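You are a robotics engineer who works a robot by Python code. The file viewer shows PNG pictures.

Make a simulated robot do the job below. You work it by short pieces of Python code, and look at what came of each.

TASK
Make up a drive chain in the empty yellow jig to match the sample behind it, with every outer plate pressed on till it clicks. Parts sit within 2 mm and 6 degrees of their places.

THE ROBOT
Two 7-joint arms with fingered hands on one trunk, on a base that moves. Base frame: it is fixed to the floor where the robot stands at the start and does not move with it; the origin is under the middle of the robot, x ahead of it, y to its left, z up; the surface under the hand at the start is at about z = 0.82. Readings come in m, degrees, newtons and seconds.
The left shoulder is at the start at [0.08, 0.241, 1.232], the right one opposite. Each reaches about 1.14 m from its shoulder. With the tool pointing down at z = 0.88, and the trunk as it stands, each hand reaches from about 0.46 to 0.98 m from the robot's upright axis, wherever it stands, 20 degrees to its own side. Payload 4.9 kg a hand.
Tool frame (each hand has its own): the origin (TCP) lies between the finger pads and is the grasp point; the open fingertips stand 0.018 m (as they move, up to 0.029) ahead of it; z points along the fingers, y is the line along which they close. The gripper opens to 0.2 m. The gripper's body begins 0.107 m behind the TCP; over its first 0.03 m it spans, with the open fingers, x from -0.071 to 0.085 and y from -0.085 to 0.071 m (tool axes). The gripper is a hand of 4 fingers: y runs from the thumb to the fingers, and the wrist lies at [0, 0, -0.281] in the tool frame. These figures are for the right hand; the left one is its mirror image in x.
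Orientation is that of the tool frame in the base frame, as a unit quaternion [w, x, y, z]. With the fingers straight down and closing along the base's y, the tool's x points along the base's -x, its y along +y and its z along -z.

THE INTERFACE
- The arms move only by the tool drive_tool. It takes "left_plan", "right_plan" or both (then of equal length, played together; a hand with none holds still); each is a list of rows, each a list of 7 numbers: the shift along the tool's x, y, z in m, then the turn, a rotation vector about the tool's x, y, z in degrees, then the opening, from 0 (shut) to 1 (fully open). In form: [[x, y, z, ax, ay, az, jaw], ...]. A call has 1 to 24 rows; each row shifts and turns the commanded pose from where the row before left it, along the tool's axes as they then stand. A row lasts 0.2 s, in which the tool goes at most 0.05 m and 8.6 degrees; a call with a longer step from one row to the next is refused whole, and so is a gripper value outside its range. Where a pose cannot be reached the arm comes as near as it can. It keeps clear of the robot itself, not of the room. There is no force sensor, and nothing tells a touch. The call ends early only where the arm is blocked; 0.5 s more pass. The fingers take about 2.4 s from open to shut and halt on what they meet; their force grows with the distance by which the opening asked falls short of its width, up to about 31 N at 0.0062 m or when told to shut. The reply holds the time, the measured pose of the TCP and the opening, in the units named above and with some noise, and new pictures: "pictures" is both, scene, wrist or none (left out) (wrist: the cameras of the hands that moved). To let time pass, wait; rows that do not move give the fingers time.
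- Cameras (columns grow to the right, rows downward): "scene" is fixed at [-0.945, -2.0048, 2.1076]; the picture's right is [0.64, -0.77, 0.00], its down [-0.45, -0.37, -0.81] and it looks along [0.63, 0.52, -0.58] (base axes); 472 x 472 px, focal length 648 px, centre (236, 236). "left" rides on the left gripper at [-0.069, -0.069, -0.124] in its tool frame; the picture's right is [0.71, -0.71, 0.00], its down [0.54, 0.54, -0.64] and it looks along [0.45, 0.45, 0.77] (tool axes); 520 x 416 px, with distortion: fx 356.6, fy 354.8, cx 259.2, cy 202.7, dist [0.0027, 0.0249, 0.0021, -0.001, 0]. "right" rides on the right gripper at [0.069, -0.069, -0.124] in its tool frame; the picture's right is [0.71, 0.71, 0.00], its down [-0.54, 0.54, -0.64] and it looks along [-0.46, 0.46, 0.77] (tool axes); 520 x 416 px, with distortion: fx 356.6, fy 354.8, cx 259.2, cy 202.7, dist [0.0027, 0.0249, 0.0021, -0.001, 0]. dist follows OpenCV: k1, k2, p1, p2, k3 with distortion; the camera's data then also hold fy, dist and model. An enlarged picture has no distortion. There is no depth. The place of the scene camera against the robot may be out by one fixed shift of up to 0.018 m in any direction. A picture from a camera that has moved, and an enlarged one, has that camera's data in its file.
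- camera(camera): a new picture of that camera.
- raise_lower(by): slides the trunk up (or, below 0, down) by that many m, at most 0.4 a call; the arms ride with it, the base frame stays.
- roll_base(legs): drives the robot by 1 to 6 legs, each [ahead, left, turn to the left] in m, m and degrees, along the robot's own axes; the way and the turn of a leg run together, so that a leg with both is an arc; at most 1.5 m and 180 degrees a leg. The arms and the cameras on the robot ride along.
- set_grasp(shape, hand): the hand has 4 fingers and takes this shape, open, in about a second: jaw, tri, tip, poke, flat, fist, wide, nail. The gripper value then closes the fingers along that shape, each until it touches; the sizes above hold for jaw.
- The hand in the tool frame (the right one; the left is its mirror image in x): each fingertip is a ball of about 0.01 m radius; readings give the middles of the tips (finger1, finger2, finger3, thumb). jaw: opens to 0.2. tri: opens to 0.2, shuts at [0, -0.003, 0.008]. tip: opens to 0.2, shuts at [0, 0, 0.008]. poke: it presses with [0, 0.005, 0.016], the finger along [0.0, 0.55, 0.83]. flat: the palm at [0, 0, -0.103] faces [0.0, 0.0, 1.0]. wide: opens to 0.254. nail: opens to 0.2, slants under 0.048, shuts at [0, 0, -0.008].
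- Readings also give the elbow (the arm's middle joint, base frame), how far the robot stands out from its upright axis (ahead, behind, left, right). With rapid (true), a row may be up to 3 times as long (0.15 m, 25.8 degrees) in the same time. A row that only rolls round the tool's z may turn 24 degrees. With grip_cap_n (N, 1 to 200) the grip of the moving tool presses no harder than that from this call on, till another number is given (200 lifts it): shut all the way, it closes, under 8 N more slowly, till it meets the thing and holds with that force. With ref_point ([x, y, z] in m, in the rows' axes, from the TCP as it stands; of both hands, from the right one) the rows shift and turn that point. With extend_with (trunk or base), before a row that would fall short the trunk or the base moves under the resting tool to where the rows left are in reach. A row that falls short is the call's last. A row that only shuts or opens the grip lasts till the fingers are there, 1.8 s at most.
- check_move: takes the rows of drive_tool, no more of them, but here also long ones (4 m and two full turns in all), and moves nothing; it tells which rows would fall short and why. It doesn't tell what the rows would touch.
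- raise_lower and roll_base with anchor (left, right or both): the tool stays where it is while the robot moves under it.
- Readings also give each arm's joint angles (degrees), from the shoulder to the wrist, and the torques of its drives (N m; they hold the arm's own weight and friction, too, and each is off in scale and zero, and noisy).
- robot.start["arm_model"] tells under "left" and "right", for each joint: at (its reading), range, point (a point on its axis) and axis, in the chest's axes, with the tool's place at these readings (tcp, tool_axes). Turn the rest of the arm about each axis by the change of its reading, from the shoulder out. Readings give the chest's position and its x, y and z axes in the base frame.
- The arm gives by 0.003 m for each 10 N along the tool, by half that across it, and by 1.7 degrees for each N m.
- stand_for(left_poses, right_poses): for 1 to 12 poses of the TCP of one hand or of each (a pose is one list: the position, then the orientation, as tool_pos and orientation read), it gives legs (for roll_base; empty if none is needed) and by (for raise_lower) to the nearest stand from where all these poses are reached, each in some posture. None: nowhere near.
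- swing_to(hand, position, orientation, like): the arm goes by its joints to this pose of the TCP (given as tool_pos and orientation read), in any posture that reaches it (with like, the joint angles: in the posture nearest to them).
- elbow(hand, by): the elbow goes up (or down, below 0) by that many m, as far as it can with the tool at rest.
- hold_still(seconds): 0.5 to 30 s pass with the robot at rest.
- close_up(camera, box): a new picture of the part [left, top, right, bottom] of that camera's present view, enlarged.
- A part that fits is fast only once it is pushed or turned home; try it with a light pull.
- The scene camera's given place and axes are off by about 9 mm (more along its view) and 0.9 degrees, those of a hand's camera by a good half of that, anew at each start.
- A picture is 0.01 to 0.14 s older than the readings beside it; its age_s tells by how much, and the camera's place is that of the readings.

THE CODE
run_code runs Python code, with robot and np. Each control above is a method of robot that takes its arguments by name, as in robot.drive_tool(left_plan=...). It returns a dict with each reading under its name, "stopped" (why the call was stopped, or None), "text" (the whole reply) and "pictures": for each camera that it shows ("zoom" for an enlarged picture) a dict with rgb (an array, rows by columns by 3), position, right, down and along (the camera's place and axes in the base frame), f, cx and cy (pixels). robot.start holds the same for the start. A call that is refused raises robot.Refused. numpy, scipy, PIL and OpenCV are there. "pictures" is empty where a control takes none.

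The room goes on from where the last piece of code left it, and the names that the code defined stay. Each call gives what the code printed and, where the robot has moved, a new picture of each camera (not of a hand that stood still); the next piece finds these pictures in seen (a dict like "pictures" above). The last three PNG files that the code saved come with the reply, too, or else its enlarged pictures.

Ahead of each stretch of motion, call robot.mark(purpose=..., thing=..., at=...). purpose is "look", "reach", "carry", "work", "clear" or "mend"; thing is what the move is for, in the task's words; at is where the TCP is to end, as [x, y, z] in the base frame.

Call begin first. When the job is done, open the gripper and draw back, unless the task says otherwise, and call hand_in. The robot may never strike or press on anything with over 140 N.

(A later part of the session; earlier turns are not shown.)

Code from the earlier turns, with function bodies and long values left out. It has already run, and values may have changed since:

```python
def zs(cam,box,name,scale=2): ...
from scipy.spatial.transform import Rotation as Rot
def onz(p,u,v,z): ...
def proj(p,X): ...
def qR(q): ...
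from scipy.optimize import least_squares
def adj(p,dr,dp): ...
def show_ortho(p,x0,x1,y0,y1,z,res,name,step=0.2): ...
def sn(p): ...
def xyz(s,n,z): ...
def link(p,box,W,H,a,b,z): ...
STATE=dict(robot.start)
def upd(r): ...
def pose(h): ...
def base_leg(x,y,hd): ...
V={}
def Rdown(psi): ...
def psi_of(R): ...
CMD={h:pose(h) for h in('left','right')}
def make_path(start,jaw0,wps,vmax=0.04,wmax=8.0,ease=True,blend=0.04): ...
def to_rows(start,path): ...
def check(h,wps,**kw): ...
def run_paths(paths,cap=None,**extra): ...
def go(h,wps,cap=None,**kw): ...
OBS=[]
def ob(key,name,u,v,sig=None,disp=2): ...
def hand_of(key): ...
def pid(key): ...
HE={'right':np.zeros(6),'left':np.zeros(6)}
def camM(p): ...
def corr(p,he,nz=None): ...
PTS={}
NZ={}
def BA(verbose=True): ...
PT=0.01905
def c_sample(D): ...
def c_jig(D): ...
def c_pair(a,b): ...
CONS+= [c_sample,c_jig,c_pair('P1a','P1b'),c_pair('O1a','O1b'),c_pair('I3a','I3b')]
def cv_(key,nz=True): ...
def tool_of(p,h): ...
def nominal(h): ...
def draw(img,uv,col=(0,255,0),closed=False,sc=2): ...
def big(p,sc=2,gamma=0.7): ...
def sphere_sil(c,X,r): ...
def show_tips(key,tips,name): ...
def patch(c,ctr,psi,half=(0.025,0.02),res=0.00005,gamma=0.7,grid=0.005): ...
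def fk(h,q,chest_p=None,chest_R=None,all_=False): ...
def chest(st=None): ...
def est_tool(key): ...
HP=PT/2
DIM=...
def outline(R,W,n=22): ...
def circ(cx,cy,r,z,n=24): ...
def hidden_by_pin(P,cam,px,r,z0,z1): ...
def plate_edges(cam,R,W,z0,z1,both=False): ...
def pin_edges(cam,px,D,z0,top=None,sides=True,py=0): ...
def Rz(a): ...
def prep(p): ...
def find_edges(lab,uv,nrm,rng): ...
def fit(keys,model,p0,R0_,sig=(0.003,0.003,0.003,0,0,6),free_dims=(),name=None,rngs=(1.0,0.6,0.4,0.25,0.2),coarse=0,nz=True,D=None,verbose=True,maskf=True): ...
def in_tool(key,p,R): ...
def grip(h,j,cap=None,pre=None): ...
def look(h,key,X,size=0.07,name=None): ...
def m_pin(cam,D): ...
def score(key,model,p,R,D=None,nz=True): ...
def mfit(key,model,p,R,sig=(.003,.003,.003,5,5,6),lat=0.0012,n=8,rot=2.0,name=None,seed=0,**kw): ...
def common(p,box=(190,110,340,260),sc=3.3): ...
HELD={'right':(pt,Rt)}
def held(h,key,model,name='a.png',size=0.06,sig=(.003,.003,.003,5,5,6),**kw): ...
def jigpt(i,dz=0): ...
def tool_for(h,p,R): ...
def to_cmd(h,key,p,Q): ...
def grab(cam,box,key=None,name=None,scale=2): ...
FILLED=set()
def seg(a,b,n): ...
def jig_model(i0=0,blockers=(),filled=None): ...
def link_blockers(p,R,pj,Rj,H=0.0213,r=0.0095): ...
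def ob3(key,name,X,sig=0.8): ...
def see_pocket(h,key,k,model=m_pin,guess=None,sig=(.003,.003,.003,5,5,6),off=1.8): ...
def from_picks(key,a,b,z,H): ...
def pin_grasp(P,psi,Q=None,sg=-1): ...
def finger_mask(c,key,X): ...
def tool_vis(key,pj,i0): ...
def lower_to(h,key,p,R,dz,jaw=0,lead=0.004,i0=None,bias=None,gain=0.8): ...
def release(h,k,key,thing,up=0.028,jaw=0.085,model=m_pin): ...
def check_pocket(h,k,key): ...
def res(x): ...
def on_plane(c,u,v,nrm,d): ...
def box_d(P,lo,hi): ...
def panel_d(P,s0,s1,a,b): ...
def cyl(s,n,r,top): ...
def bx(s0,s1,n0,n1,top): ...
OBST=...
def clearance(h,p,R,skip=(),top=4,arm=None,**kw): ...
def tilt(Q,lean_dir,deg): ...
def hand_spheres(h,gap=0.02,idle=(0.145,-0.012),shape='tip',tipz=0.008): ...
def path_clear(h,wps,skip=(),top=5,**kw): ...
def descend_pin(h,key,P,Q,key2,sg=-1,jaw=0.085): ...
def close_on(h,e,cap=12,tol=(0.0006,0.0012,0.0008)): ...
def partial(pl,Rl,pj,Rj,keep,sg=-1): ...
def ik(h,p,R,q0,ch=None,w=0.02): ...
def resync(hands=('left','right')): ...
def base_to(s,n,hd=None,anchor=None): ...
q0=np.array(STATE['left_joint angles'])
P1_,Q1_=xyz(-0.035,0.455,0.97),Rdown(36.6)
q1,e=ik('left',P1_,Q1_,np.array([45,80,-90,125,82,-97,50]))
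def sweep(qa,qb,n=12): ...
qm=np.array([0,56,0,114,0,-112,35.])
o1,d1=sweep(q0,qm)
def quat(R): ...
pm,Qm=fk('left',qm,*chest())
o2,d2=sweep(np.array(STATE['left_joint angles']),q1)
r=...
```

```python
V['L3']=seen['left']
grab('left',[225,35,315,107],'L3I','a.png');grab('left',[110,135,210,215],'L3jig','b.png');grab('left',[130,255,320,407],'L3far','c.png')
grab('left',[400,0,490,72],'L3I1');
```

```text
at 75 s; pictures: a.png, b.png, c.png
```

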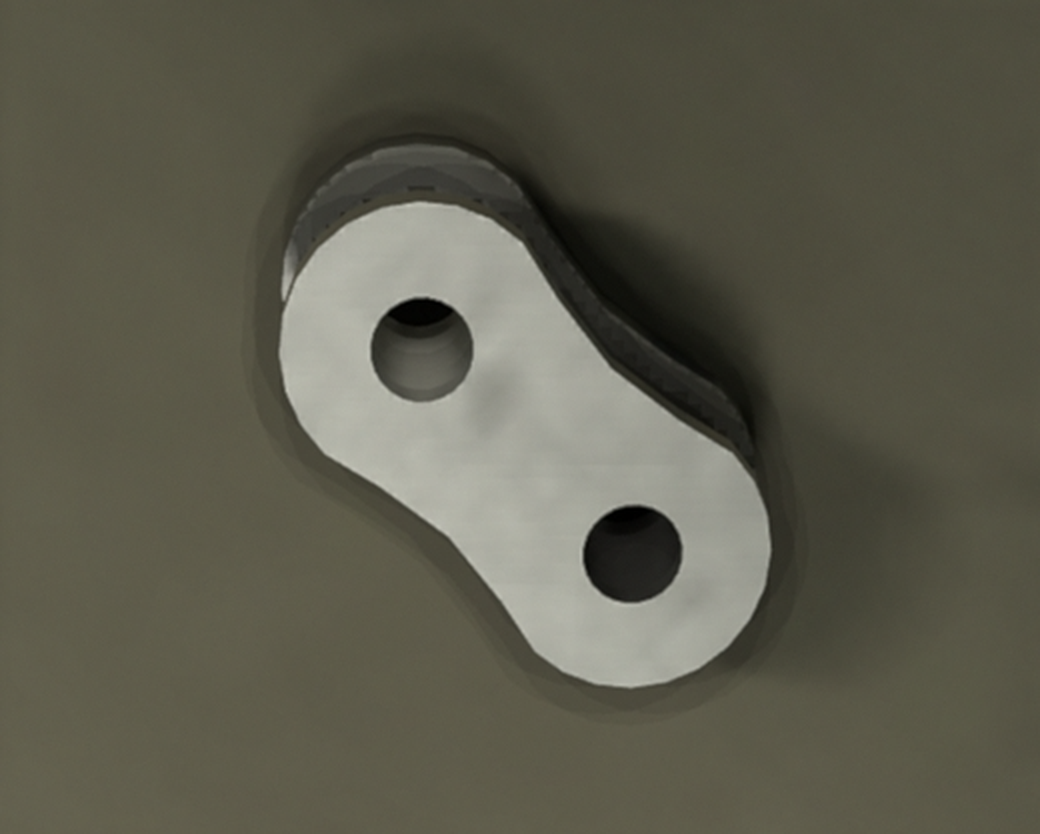

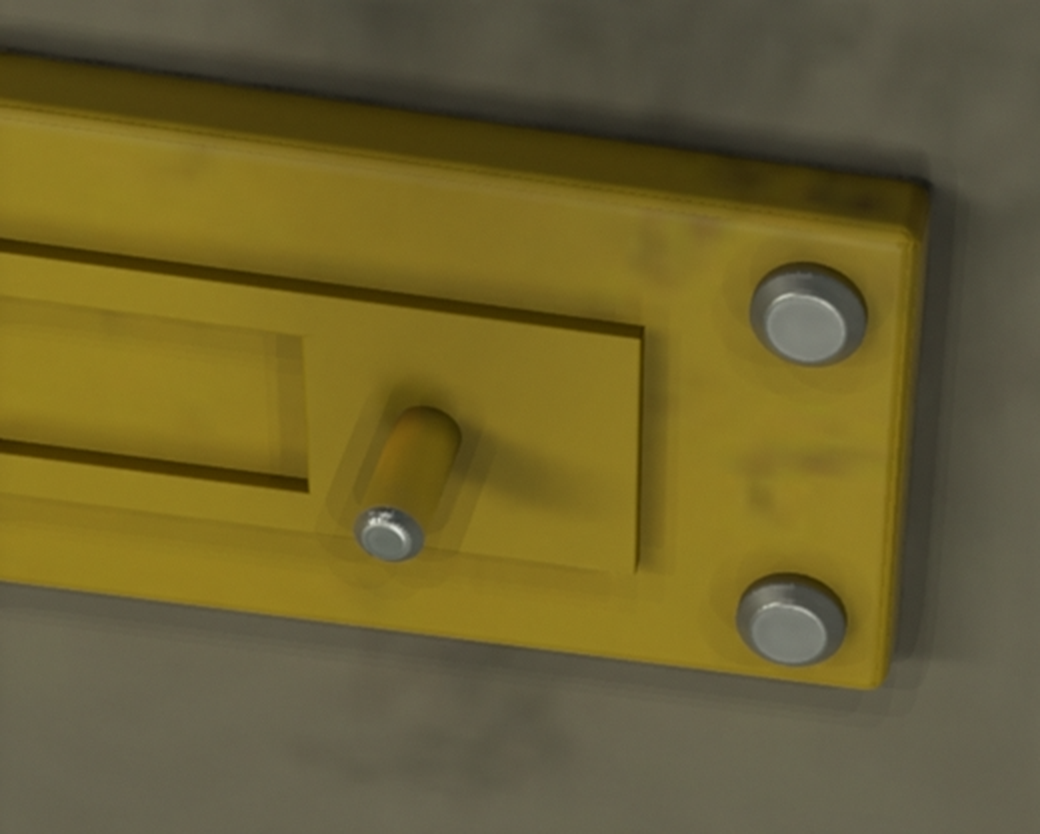

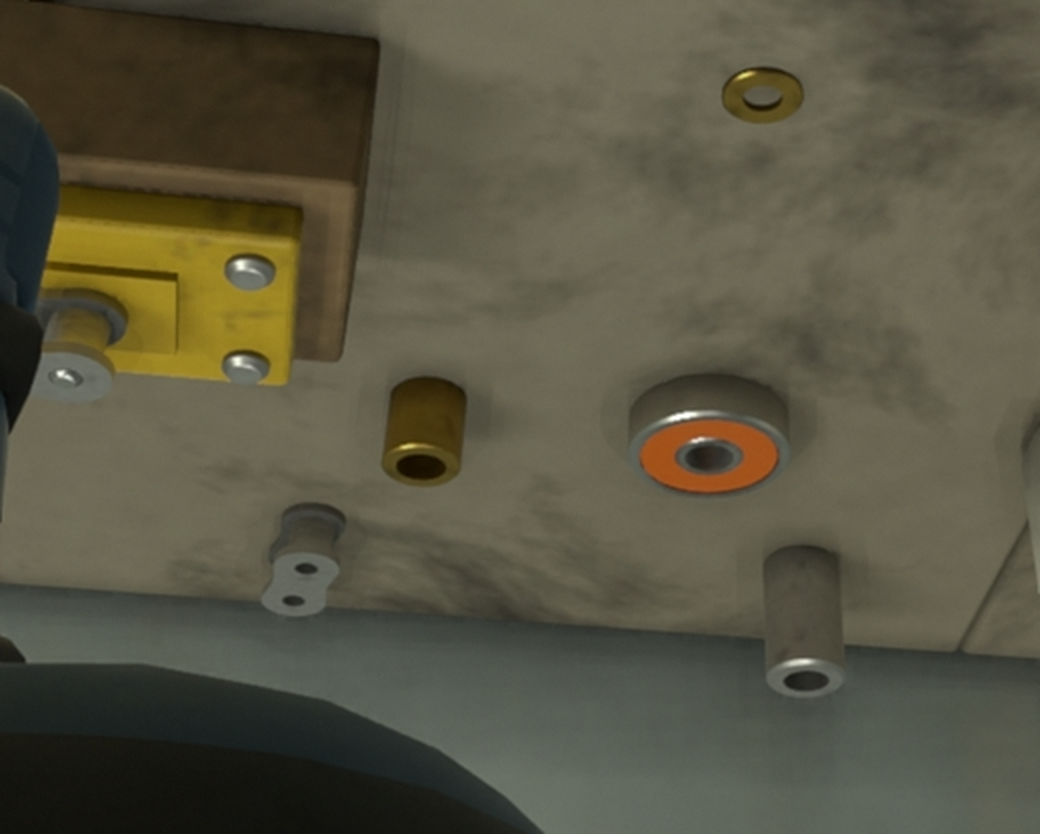

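```python
for k,n,uv in[('L2jig','pinL',(517,215)),('L2jig','scrLB',(205,280)),('L2jig','scrLF',(402,490)),('L2jig','stB',(319,215)),('L2jig','stF',(462,376)),('L2jig','p6B',(527,50)),('L2jig','p6F',(624,166)),
 ('L2I','I2b',(411,206)),('L2I','I2a',(532,185)),('L2I','I1b',(197,716)),('L2I','I1a',(300,725)),
 ('L3I','I2a',(422,350)),('L3I','I2b',(632,553)),('L3jig','pinL',(386,538)),('L3jig','scrLF',(806,325)),('L3jig','scrLB',(789,632)),('L3jig','stF',(640,338)),('L3jig','stB',(636,572)),('L3jig','p6F',(303,336)),('L3jig','p6B',(308,492)),
 ('L3far','s13',(65,377)),('L3far','bush',(421,466)),('L3far','bear',(709,456)),('L3far','I3a',(294,601)),('L3far','I3b',(306,568)),('L3far','washer',(762,96))]: ob(k,n,*uv)
ob('L2','washer',111.3,22.3,0.6,1);ob('R0','washer',267,184,0.6,1)
ob('L1','I2b',350.3,100.5,0.6,1);ob('L1','I1b',312.8,175.0,0.6,1);ob('L1','I1a',325.5,176,0.6,1)
ob('L3','I1b',435.5,33.5,0.6,1);ob('L3','I1a',430,7.5,0.7,1)
CONS+=[c_pair('I2a','I2b'),c_pair('I1a','I1b'),lambda D:np.array([D['I2a'][2]-D['I1a'][2],D['I2a'][2]-D['I3a'][2],D['stF'][2]-D['stB'][2],D['stF'][2]-D['p6F'][2],D['stF'][2]-D['p6B'][2],D['stF'][2]-D['k1'][2]])/1.5e-4]
HE_R=HE['right'].copy()
import inspect
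def BA(verbose=True,fix_left=False):
    names=sorted({o[1] for o in OBS}); pids=sorted({pid(o[0]) for o in OBS})
    for n in names:
        if n not in PTS:
            o=[o for o in OBS if o[1]==n][0]; PTS[n]=onz(V[o[0]],o[2],o[3],0.83)
    x0=np.r_[HE['left'],np.concatenate([PTS[n] for n in names]),np.concatenate([NZ.get(k,np.zeros(6)) for k in pids])]
    keys=sorted({o[0] for o in OBS}); ni={n:i for i,n in enumerate(names)}
    grp={k:(np.array([ni[o[1]] for o in OBS if o[0]==k]),np.array([o[2:4] for o in OBS if o[0]==k]),np.array([o[4] for o in OBS if o[0]==k])) for k in keys}
    def f(x):
        he={'right':HE_R,'left':x[:6]};X=x[6:6+3*len(names)].reshape(-1,3);nz=x[6+3*len(names):].reshape(-1,6);r=[]
        for k in keys:
            c=corr(V[k],he[hand_of(k)],nz[pids.index(pid(k))]); i,uv,s=grp[k];r.append(((proj(c,X[i])-uv)/s[:,None]).ravel())
        D={n:X[i] for n,i in ni.items()}
        for c in CONS: r.append(np.atleast_1d(c(D)))
        r.append(x[:6]/np.array([0.012]*3+[0.005]*3)); r.append((nz/np.array([0.002]*3+[0.0007]*3)).ravel())
        return np.concatenate(r)
    s=least_squares(f,x0,x_scale=0.001,loss='soft_l1',f_scale=2.5,max_nfev=30);x=s.x;HE['left']=x[:6]
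    for n,i in ni.items(): PTS[n]=x[6+3*i:9+3*i]
    for i,k in enumerate(pids): NZ[k]=x[6+3*len(names)+6*i:12+3*len(names)+6*i]
    C=np.sqrt(np.diag(np.linalg.pinv(s.jac.T@s.jac)))
    print('left rot deg',np.round(np.degrees(x[:3]),2),'+-',np.round(np.degrees(C[:3]),2),'t mm',np.round(x[3:6]*1e3,1),'+-',np.round(C[3:6]*1e3,1));j=0
    for k in keys:
        n=len(grp[k][0]); rr=s.fun[j:j+2*n].reshape(-1,2); j+=2*n
        if k[0]=='L': print(k,'rms',round(float(np.sqrt((rr**2).mean())),2),[names[i] for i,e in zip(grp[k][0],rr) if abs(e).max()>3],'nz',np.round(np.degrees(NZ[pid(k)][:3]),2),np.round(NZ[pid(k)][3:]*1e3,1))
BA()
for n in['I2a','I2b','I1a','I1b','pinL','pinR','stF','I3a','I3b']: print(n,np.round(sn(PTS[n]),4))
print(sn(jigpt(13)),sn(jigpt(0)))
def m_inner(cam,D):
    R,W,H,t=D['iR'],D['iW'],D['iH'],D['it']
    P,N=outline(R,W);T=np.c_[-N[:,1],N[:,0],np.zeros(len(N))];v=cam[:2]-P;f=(N*v).sum(1)/np.linalg.norm(v,axis=1)
    tanv=np.linalg.norm(cam[:2])/cam[2]
    Ps=[np.c_[P,np.full(len(P),H)],np.c_[P,np.zeros(len(P))]];Ts=[T,T];Ok=[np.ones(len(P),bool),f>0.15]
    Ps+=[np.c_[P,np.full(len(P),H-t)],np.c_[P,np.full(len(P),t)]];Ts+=[T,T];Ok+=[f*tanv*t>0.0006,f*tanv*t>0.0006]
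    for px in(-HP,HP):
        p,tt,_=circ(px,0,D['ih'],H,28);Ps.append(p);Ts.append(tt);Ok.append(np.ones(28,bool))
    return np.vstack(Ps),np.vstack(Ts),np.concatenate(Ok)
def from_pts(a,b,H):
    d=PTS[b]-PTS[a];return (PTS[a]+PTS[b])/2-[0,0,H],Rz(np.degrees(np.arctan2(d[1],d[0])))
DIM.update(iH=0.0135,iW=0.0074,ih=0.0033,it=0.0022)
p,R,d=fit(['L2I','L3I'],m_inner,*from_pts('I2a','I2b',DIM['iH']),sig=(.001,.001,.002,0,0,2),free_dims=('iR','iW','iH','it','ih'),name='a.png',rngs=(0.7,0.5,0.3,0.25,0.2))
show_tips('L3',[[0,.11,.008],[0,-.11,.008],[.143,0,-.0105],[-.143,0,-.0105]],'b.png')
```

```text
left rot deg [0.47 0.41 0.  ] +- [0.11 0.15 0.15] t mm [ 2.9 -1.8 -2.4] +- [1.  0.9 1.1]
L1 rms 0.72 [] nz [0.05 0.04 0.02] [-0.1  0.1  0.2]
L2 rms 0.26 [] nz [-0.12 -0.02 -0.04] [ 0.3 -1.5  0.3]
L2I rms 0.4 [] nz [-0.12 -0.02 -0.04] [ 0.3 -1.5  0.3]
L2jig rms 0.62 [] nz [-0.12 -0.02 -0.04] [ 0.3 -1.5  0.3]
L3 rms 0.96 [] nz [-0.04 -0.03  0.03] [ 1.1 -0.4 -0.4]
L3I rms 0.17 [] nz [-0.04 -0.03  0.03] [ 1.1 -0.4 -0.4]
L3far rms 0.28 [] nz [-0.04 -0.03  0.03] [ 1.1 -0.4 -0.4]
L3jig rms 0.64 [] nz [-0.04 -0.03  0.03] [ 1.1 -0.4 -0.4]
I2a [-0.03    0.4424  0.8292]
I2b [-0.0141  0.4529  0.8292]
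I1a [0.0724 0.3858 0.8292]
I1b [0.0844 0.4006 0.8292]
pinL [-0.1109  0.5593  0.8427]
pinR [-0.3585  0.5598  0.8427]
stF [-0.0928  0.5466  0.8269]
I3a [-0.066   0.9088  0.8292]
I3b [-0.0635  0.8899  0.8292]
[-0.11119017  0.55952797  0.8247    ] [-0.35884017  0.55951407  0.8247    ]
fit ['L2I', 'L3I'] sn [-0.022   0.4476  0.815 ] psi 38.23 tilt [0. 0.] inl 358/366 sd [0.02 0.02 0.11 0.09] {'iR': np.float64(9.06), 'iW': np.float64(7.48), 'iH': np.float64(14.42), 'it': np.float64(2.35), 'ih': np.float64(3.2)}
at 75 s; pictures: a.png, b.png
```

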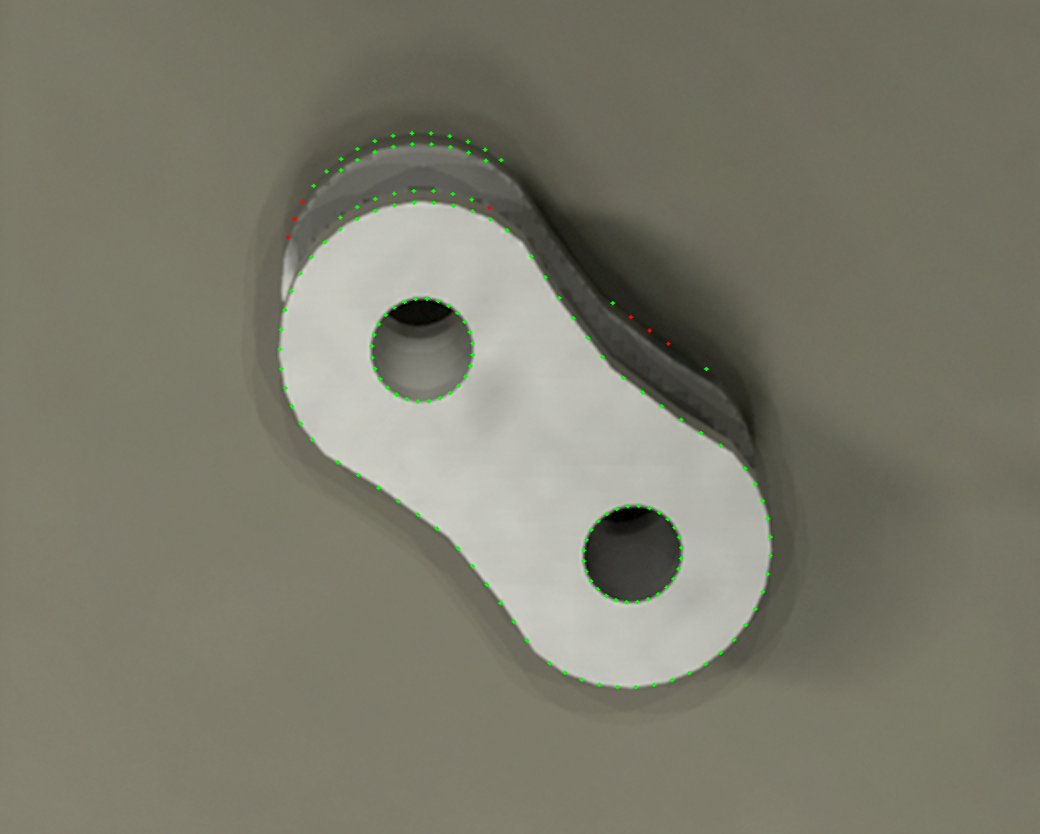

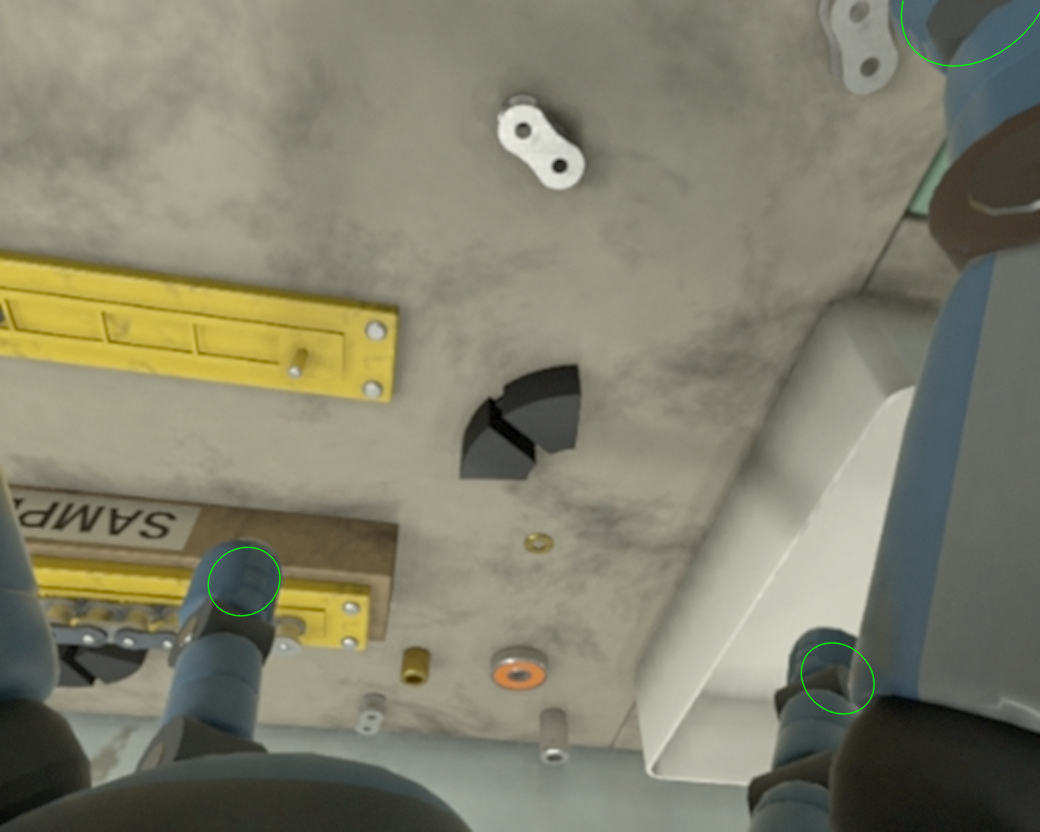

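```python
DIM.update(d);DIM['iH']=0.0144
I2=(p,R);ZT=0.8153
blocks=[sn(onz(cv_('L2'),u,v,ZT+0.007)) for u,v in[(366.5,138.5),(408.5,108),(459,71)]];print(np.round(blocks,3))
st_=blocks[1][0]-blocks[0][0]
for k in range(6): OBST['block%d'%k]=bx(blocks[0][0]+st_*k-0.006,blocks[0][0]+st_*k+0.006,blocks[0][1]-0.011,blocks[0][1]+0.011,ZT+0.007)
OBST['jig pins']=lambda P:np.minimum(box_d(P,[-0.397,0.553,0],[-0.36+PT*2*max(FILLED)+0.004,0.566,0.847]),box_d(P,[-0.114,0.556,0],[-0.108,0.563,0.843]))
IN_AT=np.array([0,0,0.0225])   # inner link's bottom centre in the tool frame
def inner_grasp(P,flip=False):
    Q=Rdown(psi_of(P[1])+180*flip);return P[0]-Q@IN_AT,Q
gp,gQ=inner_grasp(I2)
print(clearance('left',gp,gQ,gap=0.03,top=4),'|',clearance('left',gp,gQ,gap=0.015,idle=(0.12,0.005),top=4))
tp,tQ=to_cmd('left','L3I',gp+[0,0,0.024],gQ)
r=go('left',[(tp+[0,0,0.03],tQ,0.15),(tp,tQ,0.15,0.02)]);print(r['left_fingertips'])
look('left','L4',I2[0]+[0,0,0.01],0.07)
I2=mfit('L4',m_inner,*I2,sig=(.003,.003,.003,0,0,3),coarse=0.004,name='a.png')
grab('left',[150,90,350,250],'L4f');show_tips('L4f',[[0,.025,.008],[0,-.025,.008]],'b.png')
show_tips('R2f',[[0,.025,.008],[0,-.025,.008]],'c.png')
```

```text
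[[-0.086  0.39   0.822]
 [-0.145  0.39   0.822]
 [-0.207  0.39   0.822]]
table 3 white 15 block1 18 block0 47 | table 3 block1 8 block0 19 white 35
left t 78.8 sn [-0.0228  0.4456  0.8601] err mm [-1.2  0.2 -2. ] deg [0.1  0.05 0.13] gap 0.0301 j [71.3, 78.0, -98.1, 135.3, 75.8, -92.9, 31.2]
[[-0.1462, -0.0001, -0.0126], [-0.0002, 0.0222, 0.0072], [0.1413, 0.0002, -0.0086], [-0.0002, -0.0244, 0.0071]]
score 0.80 fit ['L4'] sn [-0.021   0.4453  0.8178] psi 38.28 tilt [0. 0.] inl 165/171 sd [0.09 0.02 0.15 0.12] {}
at 79 s; pictures: scene, left, a.png, b.png, c.png
```

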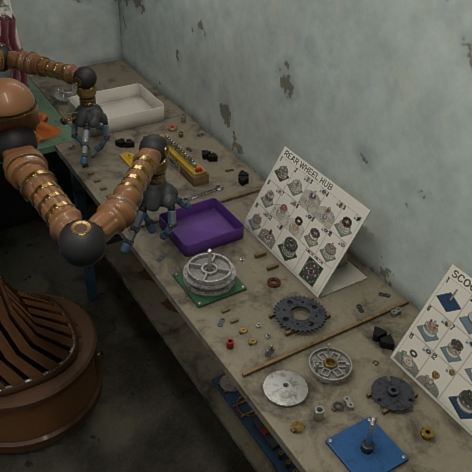

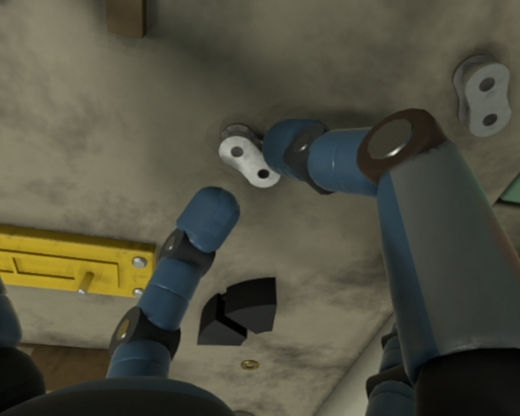

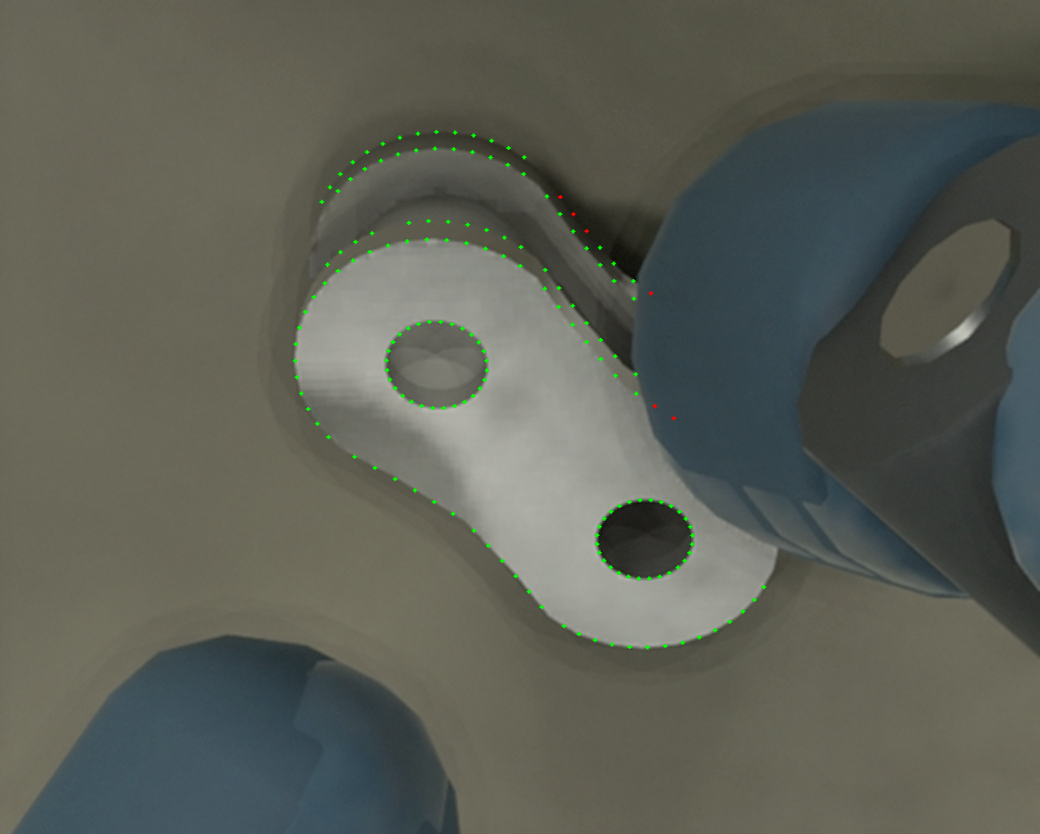

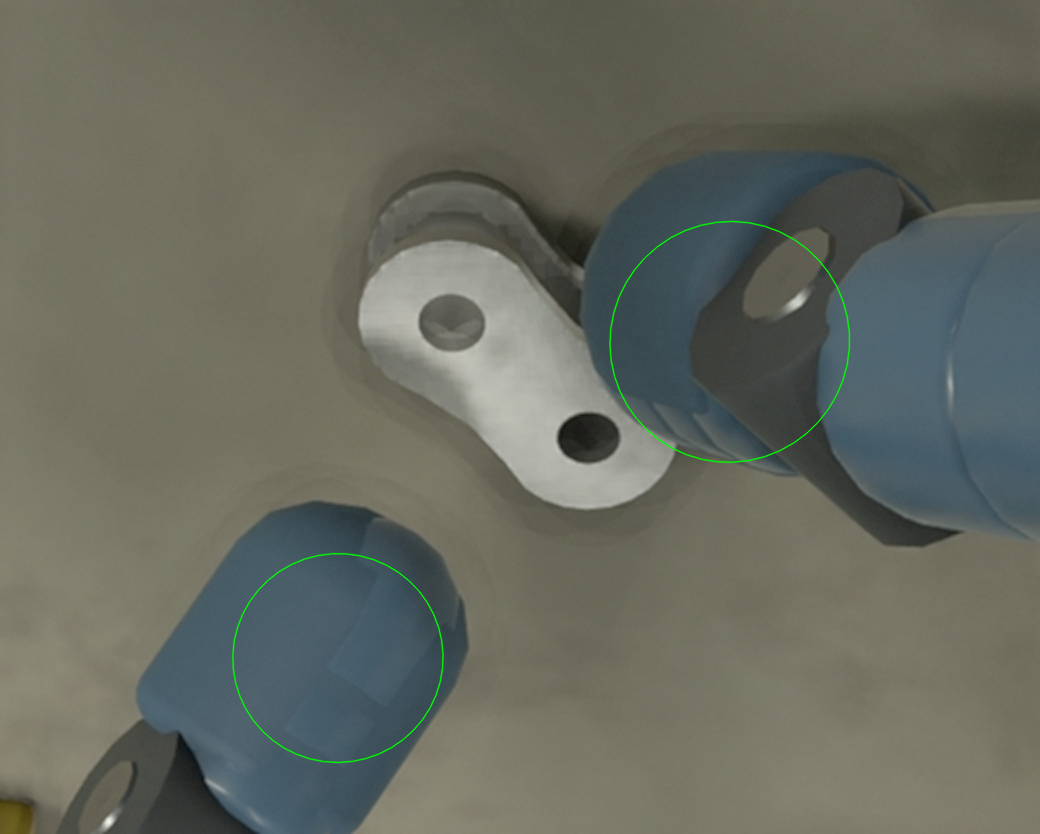

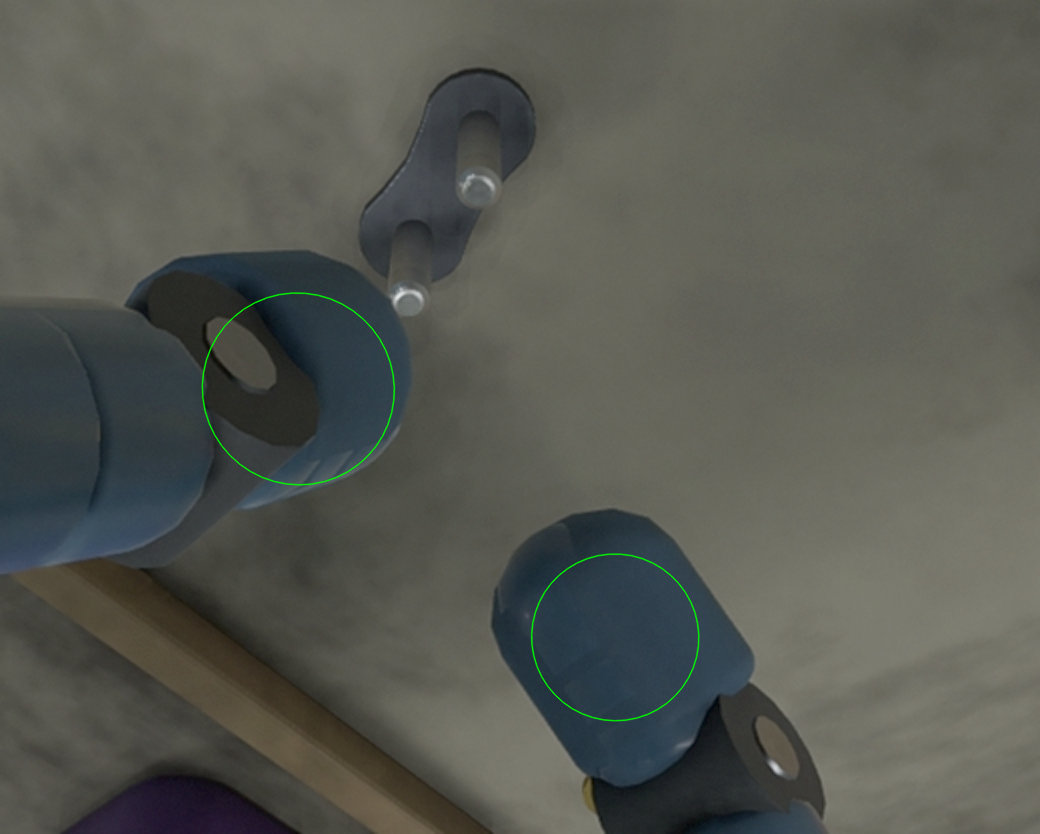

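```python
for k in['L2I','L3I','L4']:
    q=fit(k,m_inner,*from_pts('I2a','I2b',DIM['iH']),sig=(.01,.01,.01,0,0,3),coarse=0.003)
print(tool_of(V['L4'],'left')[0]-CMD['left'][0],np.array(STATE['left_tool_pos'])-CMD['left'][0])
for n,sx in(('I2a',-1),('I2b',1)): ob3('L4',n,I2[0]+I2[1]@[sx*HP,0,DIM['iH']],0.5)
grab('left',[60,230,170,318],'L4j','a.png');grab('left',[430,50,520,140],'L4i','b.png')
```

```text
fit ['L2I'] sn [-0.0219  0.4475  0.8147] psi 38.12 tilt [0. 0.] inl 202/204 sd [0.29 0.34 0.77 0.22] {}
fit ['L3I'] sn [-0.022   0.4476  0.8152] psi 38.27 tilt [0. 0.] inl 157/165 sd [0.08 0.02 0.24 0.1 ] {}
fit ['L4'] sn [-0.021   0.4453  0.8178] psi 38.28 tilt [0. 0.] inl 165/171 sd [0.09 0.02 0.15 0.12] {}
[-0.00159317  0.00232305  0.00035727] [-0.00117357  0.00020479 -0.00197989]
at 79 s; pictures: a.png, b.png
```

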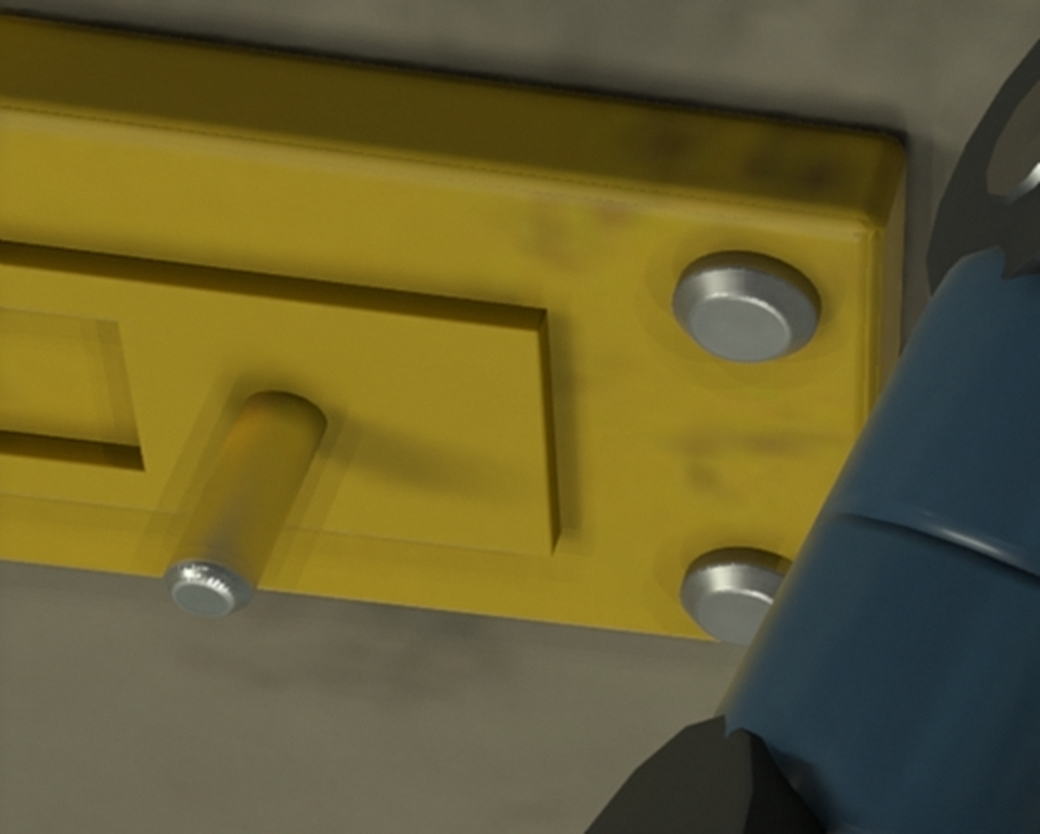

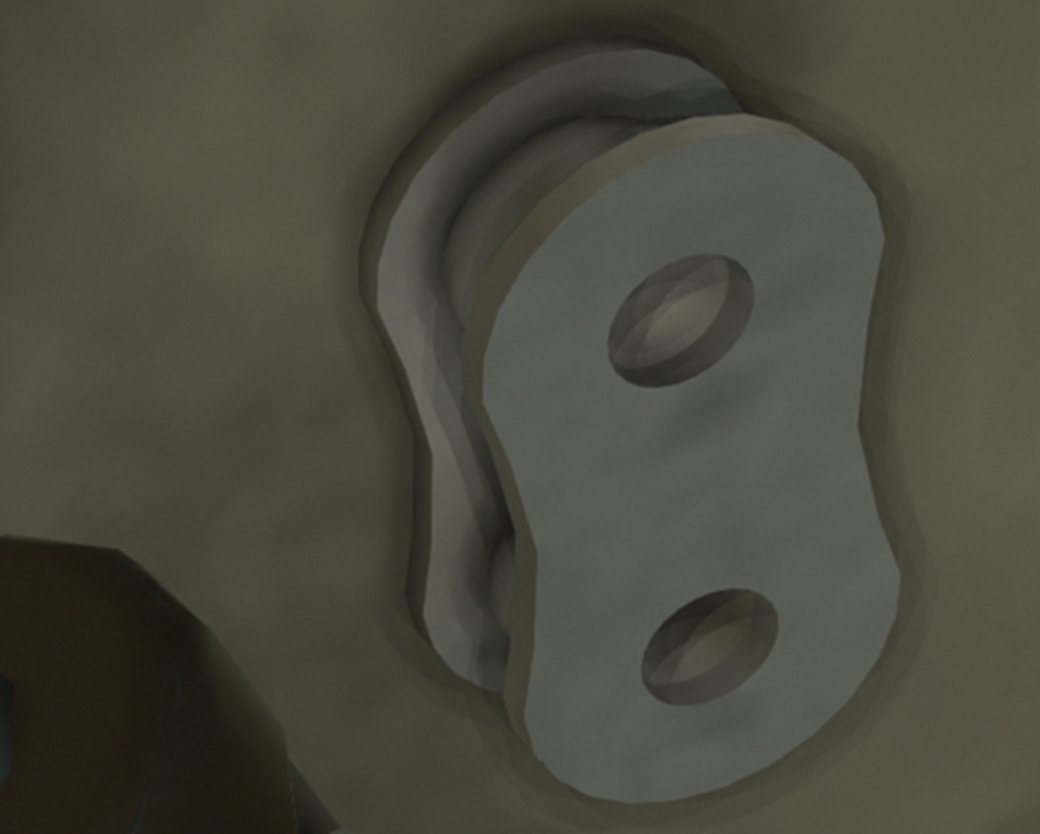

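```python
for k,n,uv in[('L4j','pinL',(203,598)),('L4j','scrLF',(742,328)),('L4j','stF',(539,329)),('L4j','stB',(552,554)),('L4j','p6F',(119,322)),('L4j','p6B',(144,470)),('L4i','I1a',(681,321)),('L4i','I1b',(709,647))]: ob(k,n,*uv)
BA()
I2=mfit('L4',m_inner,*from_pts('I2a','I2b',DIM['iH']),sig=(.003,.003,.003,0,0,3),coarse=0.004)
def descend_inner(h,key,P,key2,flip=False,jaw=0.15,Q=None):
    gp,gQ=inner_grasp(P,flip)
    if Q is not None: gQ=Q;gp=P[0]+[0,0,0.012]-Q@(IN_AT-[0,0,0.012])
    tp,tQ=to_cmd(h,key,gp,gQ);ax=-tQ[:,2]
    wps=[(tp+ax*0.015,tQ,jaw,0.008),(tp,tQ,jaw,0.006)];print(path_clear(h,wps));r=go(h,wps)
    look(h,key2,P[0]+[0,0,0.01],0.06)
    p_,R_=mfit(key2,m_inner,*P,sig=(.003,.003,.003,0,0,3),name='a.png');HELD[h]=in_tool(key2,p_,R_);pt,Rt=HELD[h]
    e=pt+Rt@[0,0,0.012]-(IN_AT-[0,0,0.012]);print('error',np.round(e*1e3,2),r[h+'_fingertips']);return e
e=descend_inner('left','L4',I2,'L5')
if np.abs(e).max()<0.002:
    close_on('left',e,tol=(0.001,0.0015,0.0008));held('left','L6',m_inner,name='b.png')
```

```text
left rot deg [0.42 0.52 0.06] +- [0.09 0.13 0.13] t mm [ 2.  -2.  -1.2] +- [0.8 0.8 0.9]
L1 rms 0.78 [] nz [0.03 0.06 0.04] [-0.2 -0.   0.2]
L2 rms 0.02 [] nz [-0.09 -0.02 -0.04] [ 0.4 -2.2  0.7]
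L2I rms 0.36 [] nz [-0.09 -0.02 -0.04] [ 0.4 -2.2  0.7]
L2jig rms 0.85 [] nz [-0.09 -0.02 -0.04] [ 0.4 -2.2  0.7]
L3 rms 1.16 [] nz [-0.03 -0.03  0.01] [0.3 0.2 0.4]
L3I rms 0.27 [] nz [-0.03 -0.03  0.01] [0.3 0.2 0.4]
L3far rms 0.36 [] nz [-0.03 -0.03  0.01] [0.3 0.2 0.4]
L3jig rms 0.49 [] nz [-0.03 -0.03  0.01] [0.3 0.2 0.4]
L4 rms 0.1 [] nz [-0.02  0.02 -0.01] [ 1.1 -0.9 -1.7]
L4i rms 0.12 [] nz [-0.02  0.02 -0.01] [ 1.1 -0.9 -1.7]
L4j rms 0.64 [] nz [-0.02  0.02 -0.01] [ 1.1 -0.9 -1.7]
score 0.79 fit ['L4'] sn [-0.0219  0.4475  0.8151] psi 38.26 tilt [0. 0.] inl 164/172 sd [0.09 0.02 0.15 0.12] {}
6 rows; white 15 block1 19 block0 48 rubber0 49 block2 51
left t 80.3 sn [-0.0228  0.4482  0.8401] err mm [-0.1  0.3  1.1] deg [ 0.26  0.14 -0.09] gap 0.0306 j [71.1, 76.9, -101.1, 134.0, 73.0, -91.4, 30.3]
score 0.81 fit ['L5'] sn [-0.0216  0.4464  0.8157] psi 38.25 tilt [0. 0.] inl 184/197 sd [0.08 0.02 0.12 0.11] {}
error [ 0.65 -0.97  1.55] [[-0.1458, 0.0003, -0.0129], [-0.0004, 0.0237, 0.0082], [0.1454, 0.0004, -0.0113], [-0.0001, -0.0247, 0.0079]]
left t 81.5 sn [-0.0219  0.447   0.8393] err mm [-0.8  0.6  1.6] deg [ 0.26  0.14 -0.09] gap 0.0192 j [71.2, 76.9, -101.1, 134.1, 72.9, -91.4, 30.2]
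tips [[-0.1458, 0.0003, -0.0129], [0.0007, 0.0198, 0.008], [0.1454, 0.0004, -0.0113], [0.0004, -0.0177, 0.0086]] tq [-0.86, 21.48, 12.86, 4.75, 0.03, 0.19, -0.04]
score 0.80 fit ['L6'] sn [-0.0233  0.4466  0.8169] psi 38.70 tilt [-0.  -0.1] inl 156/160 sd [0.11 0.05 0.15 0.23 0.15 0.16] {}
in tool mm [ 0.59  1.03 23.68] yaw -0.7 up [-0.    -0.003 -1.   ] pin a top [-8.94  1.09  2.37]
at 81 s; pictures: scene, left, a.png, b.png
```

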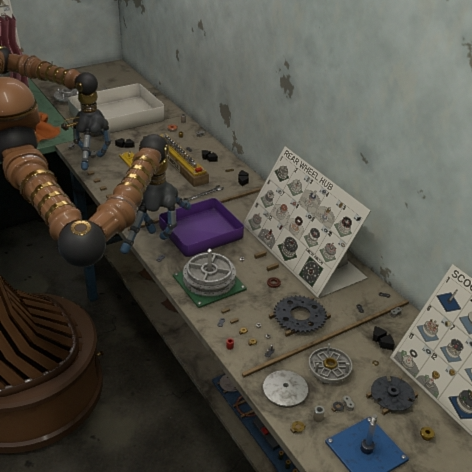

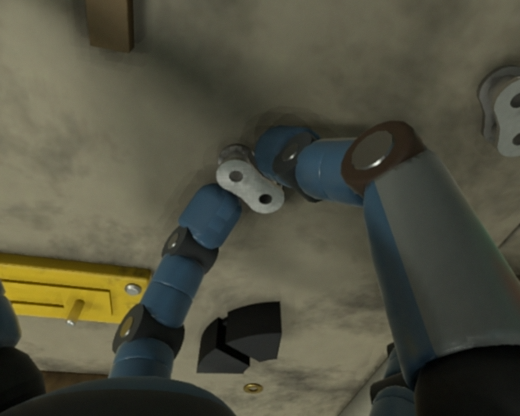

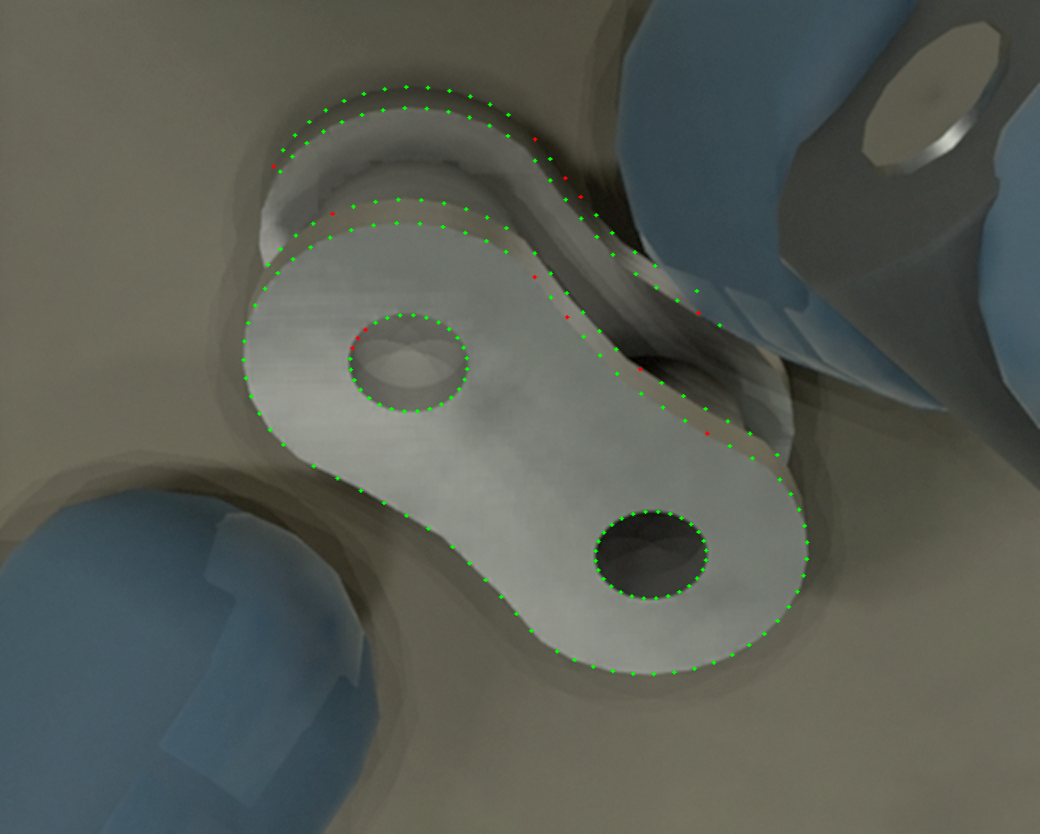

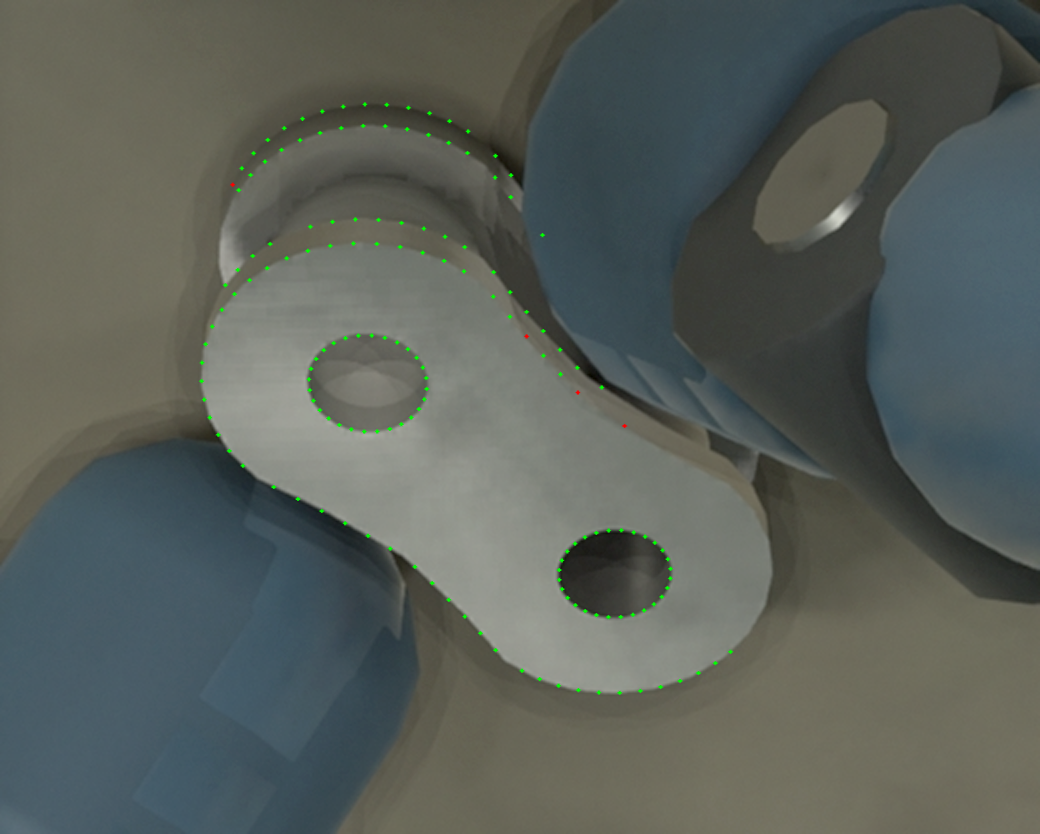

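```python
robot.mark(purpose='carry',thing='inner link',at=list(jigpt(4.5,0.036)))
def lift(h,dz=0.024,wait=2):
    p,R=CMD[h];zs_=[z for z in(0.002,0.005,0.009,0.014,0.02,0.027,0.035) if z<dz]+[dz]
    r=run_paths({h:[(p,R,0)]*wait+[(p+[0,0,z],R,0) for z in zs_]});print(r[h+'_fingertips']);return r
lift('left');held('left','L7',m_inner);
```

```text
left t 83.6 sn [-0.0211  0.4486  0.8618] err mm [0.9 0.9 0.1] deg [ 0.19 -0.01 -0.09] gap 0.0162 j [71.1, 78.1, -98.2, 134.9, 75.8, -92.7, 30.6]
[[-0.1154, 0.0011, 0.0063], [0.0, 0.0145, 0.0069], [0.1179, 0.0005, 0.0059], [-0.0007, -0.0156, 0.0068]]
score 0.80 fit ['L7'] sn [-0.0211  0.4489  0.8442] psi 38.36 tilt [-1.8 -0.3] inl 139/142 sd [0.13 0.06 0.16 0.23 0.17 0.18] {}
in tool mm [ 0.47  1.39 18.69] yaw -0.2 up [ 0.032 -0.007 -0.999] pin a top [-8.38  1.27 -2.91]
at 84 s; pictures: scene, left, a.png
```

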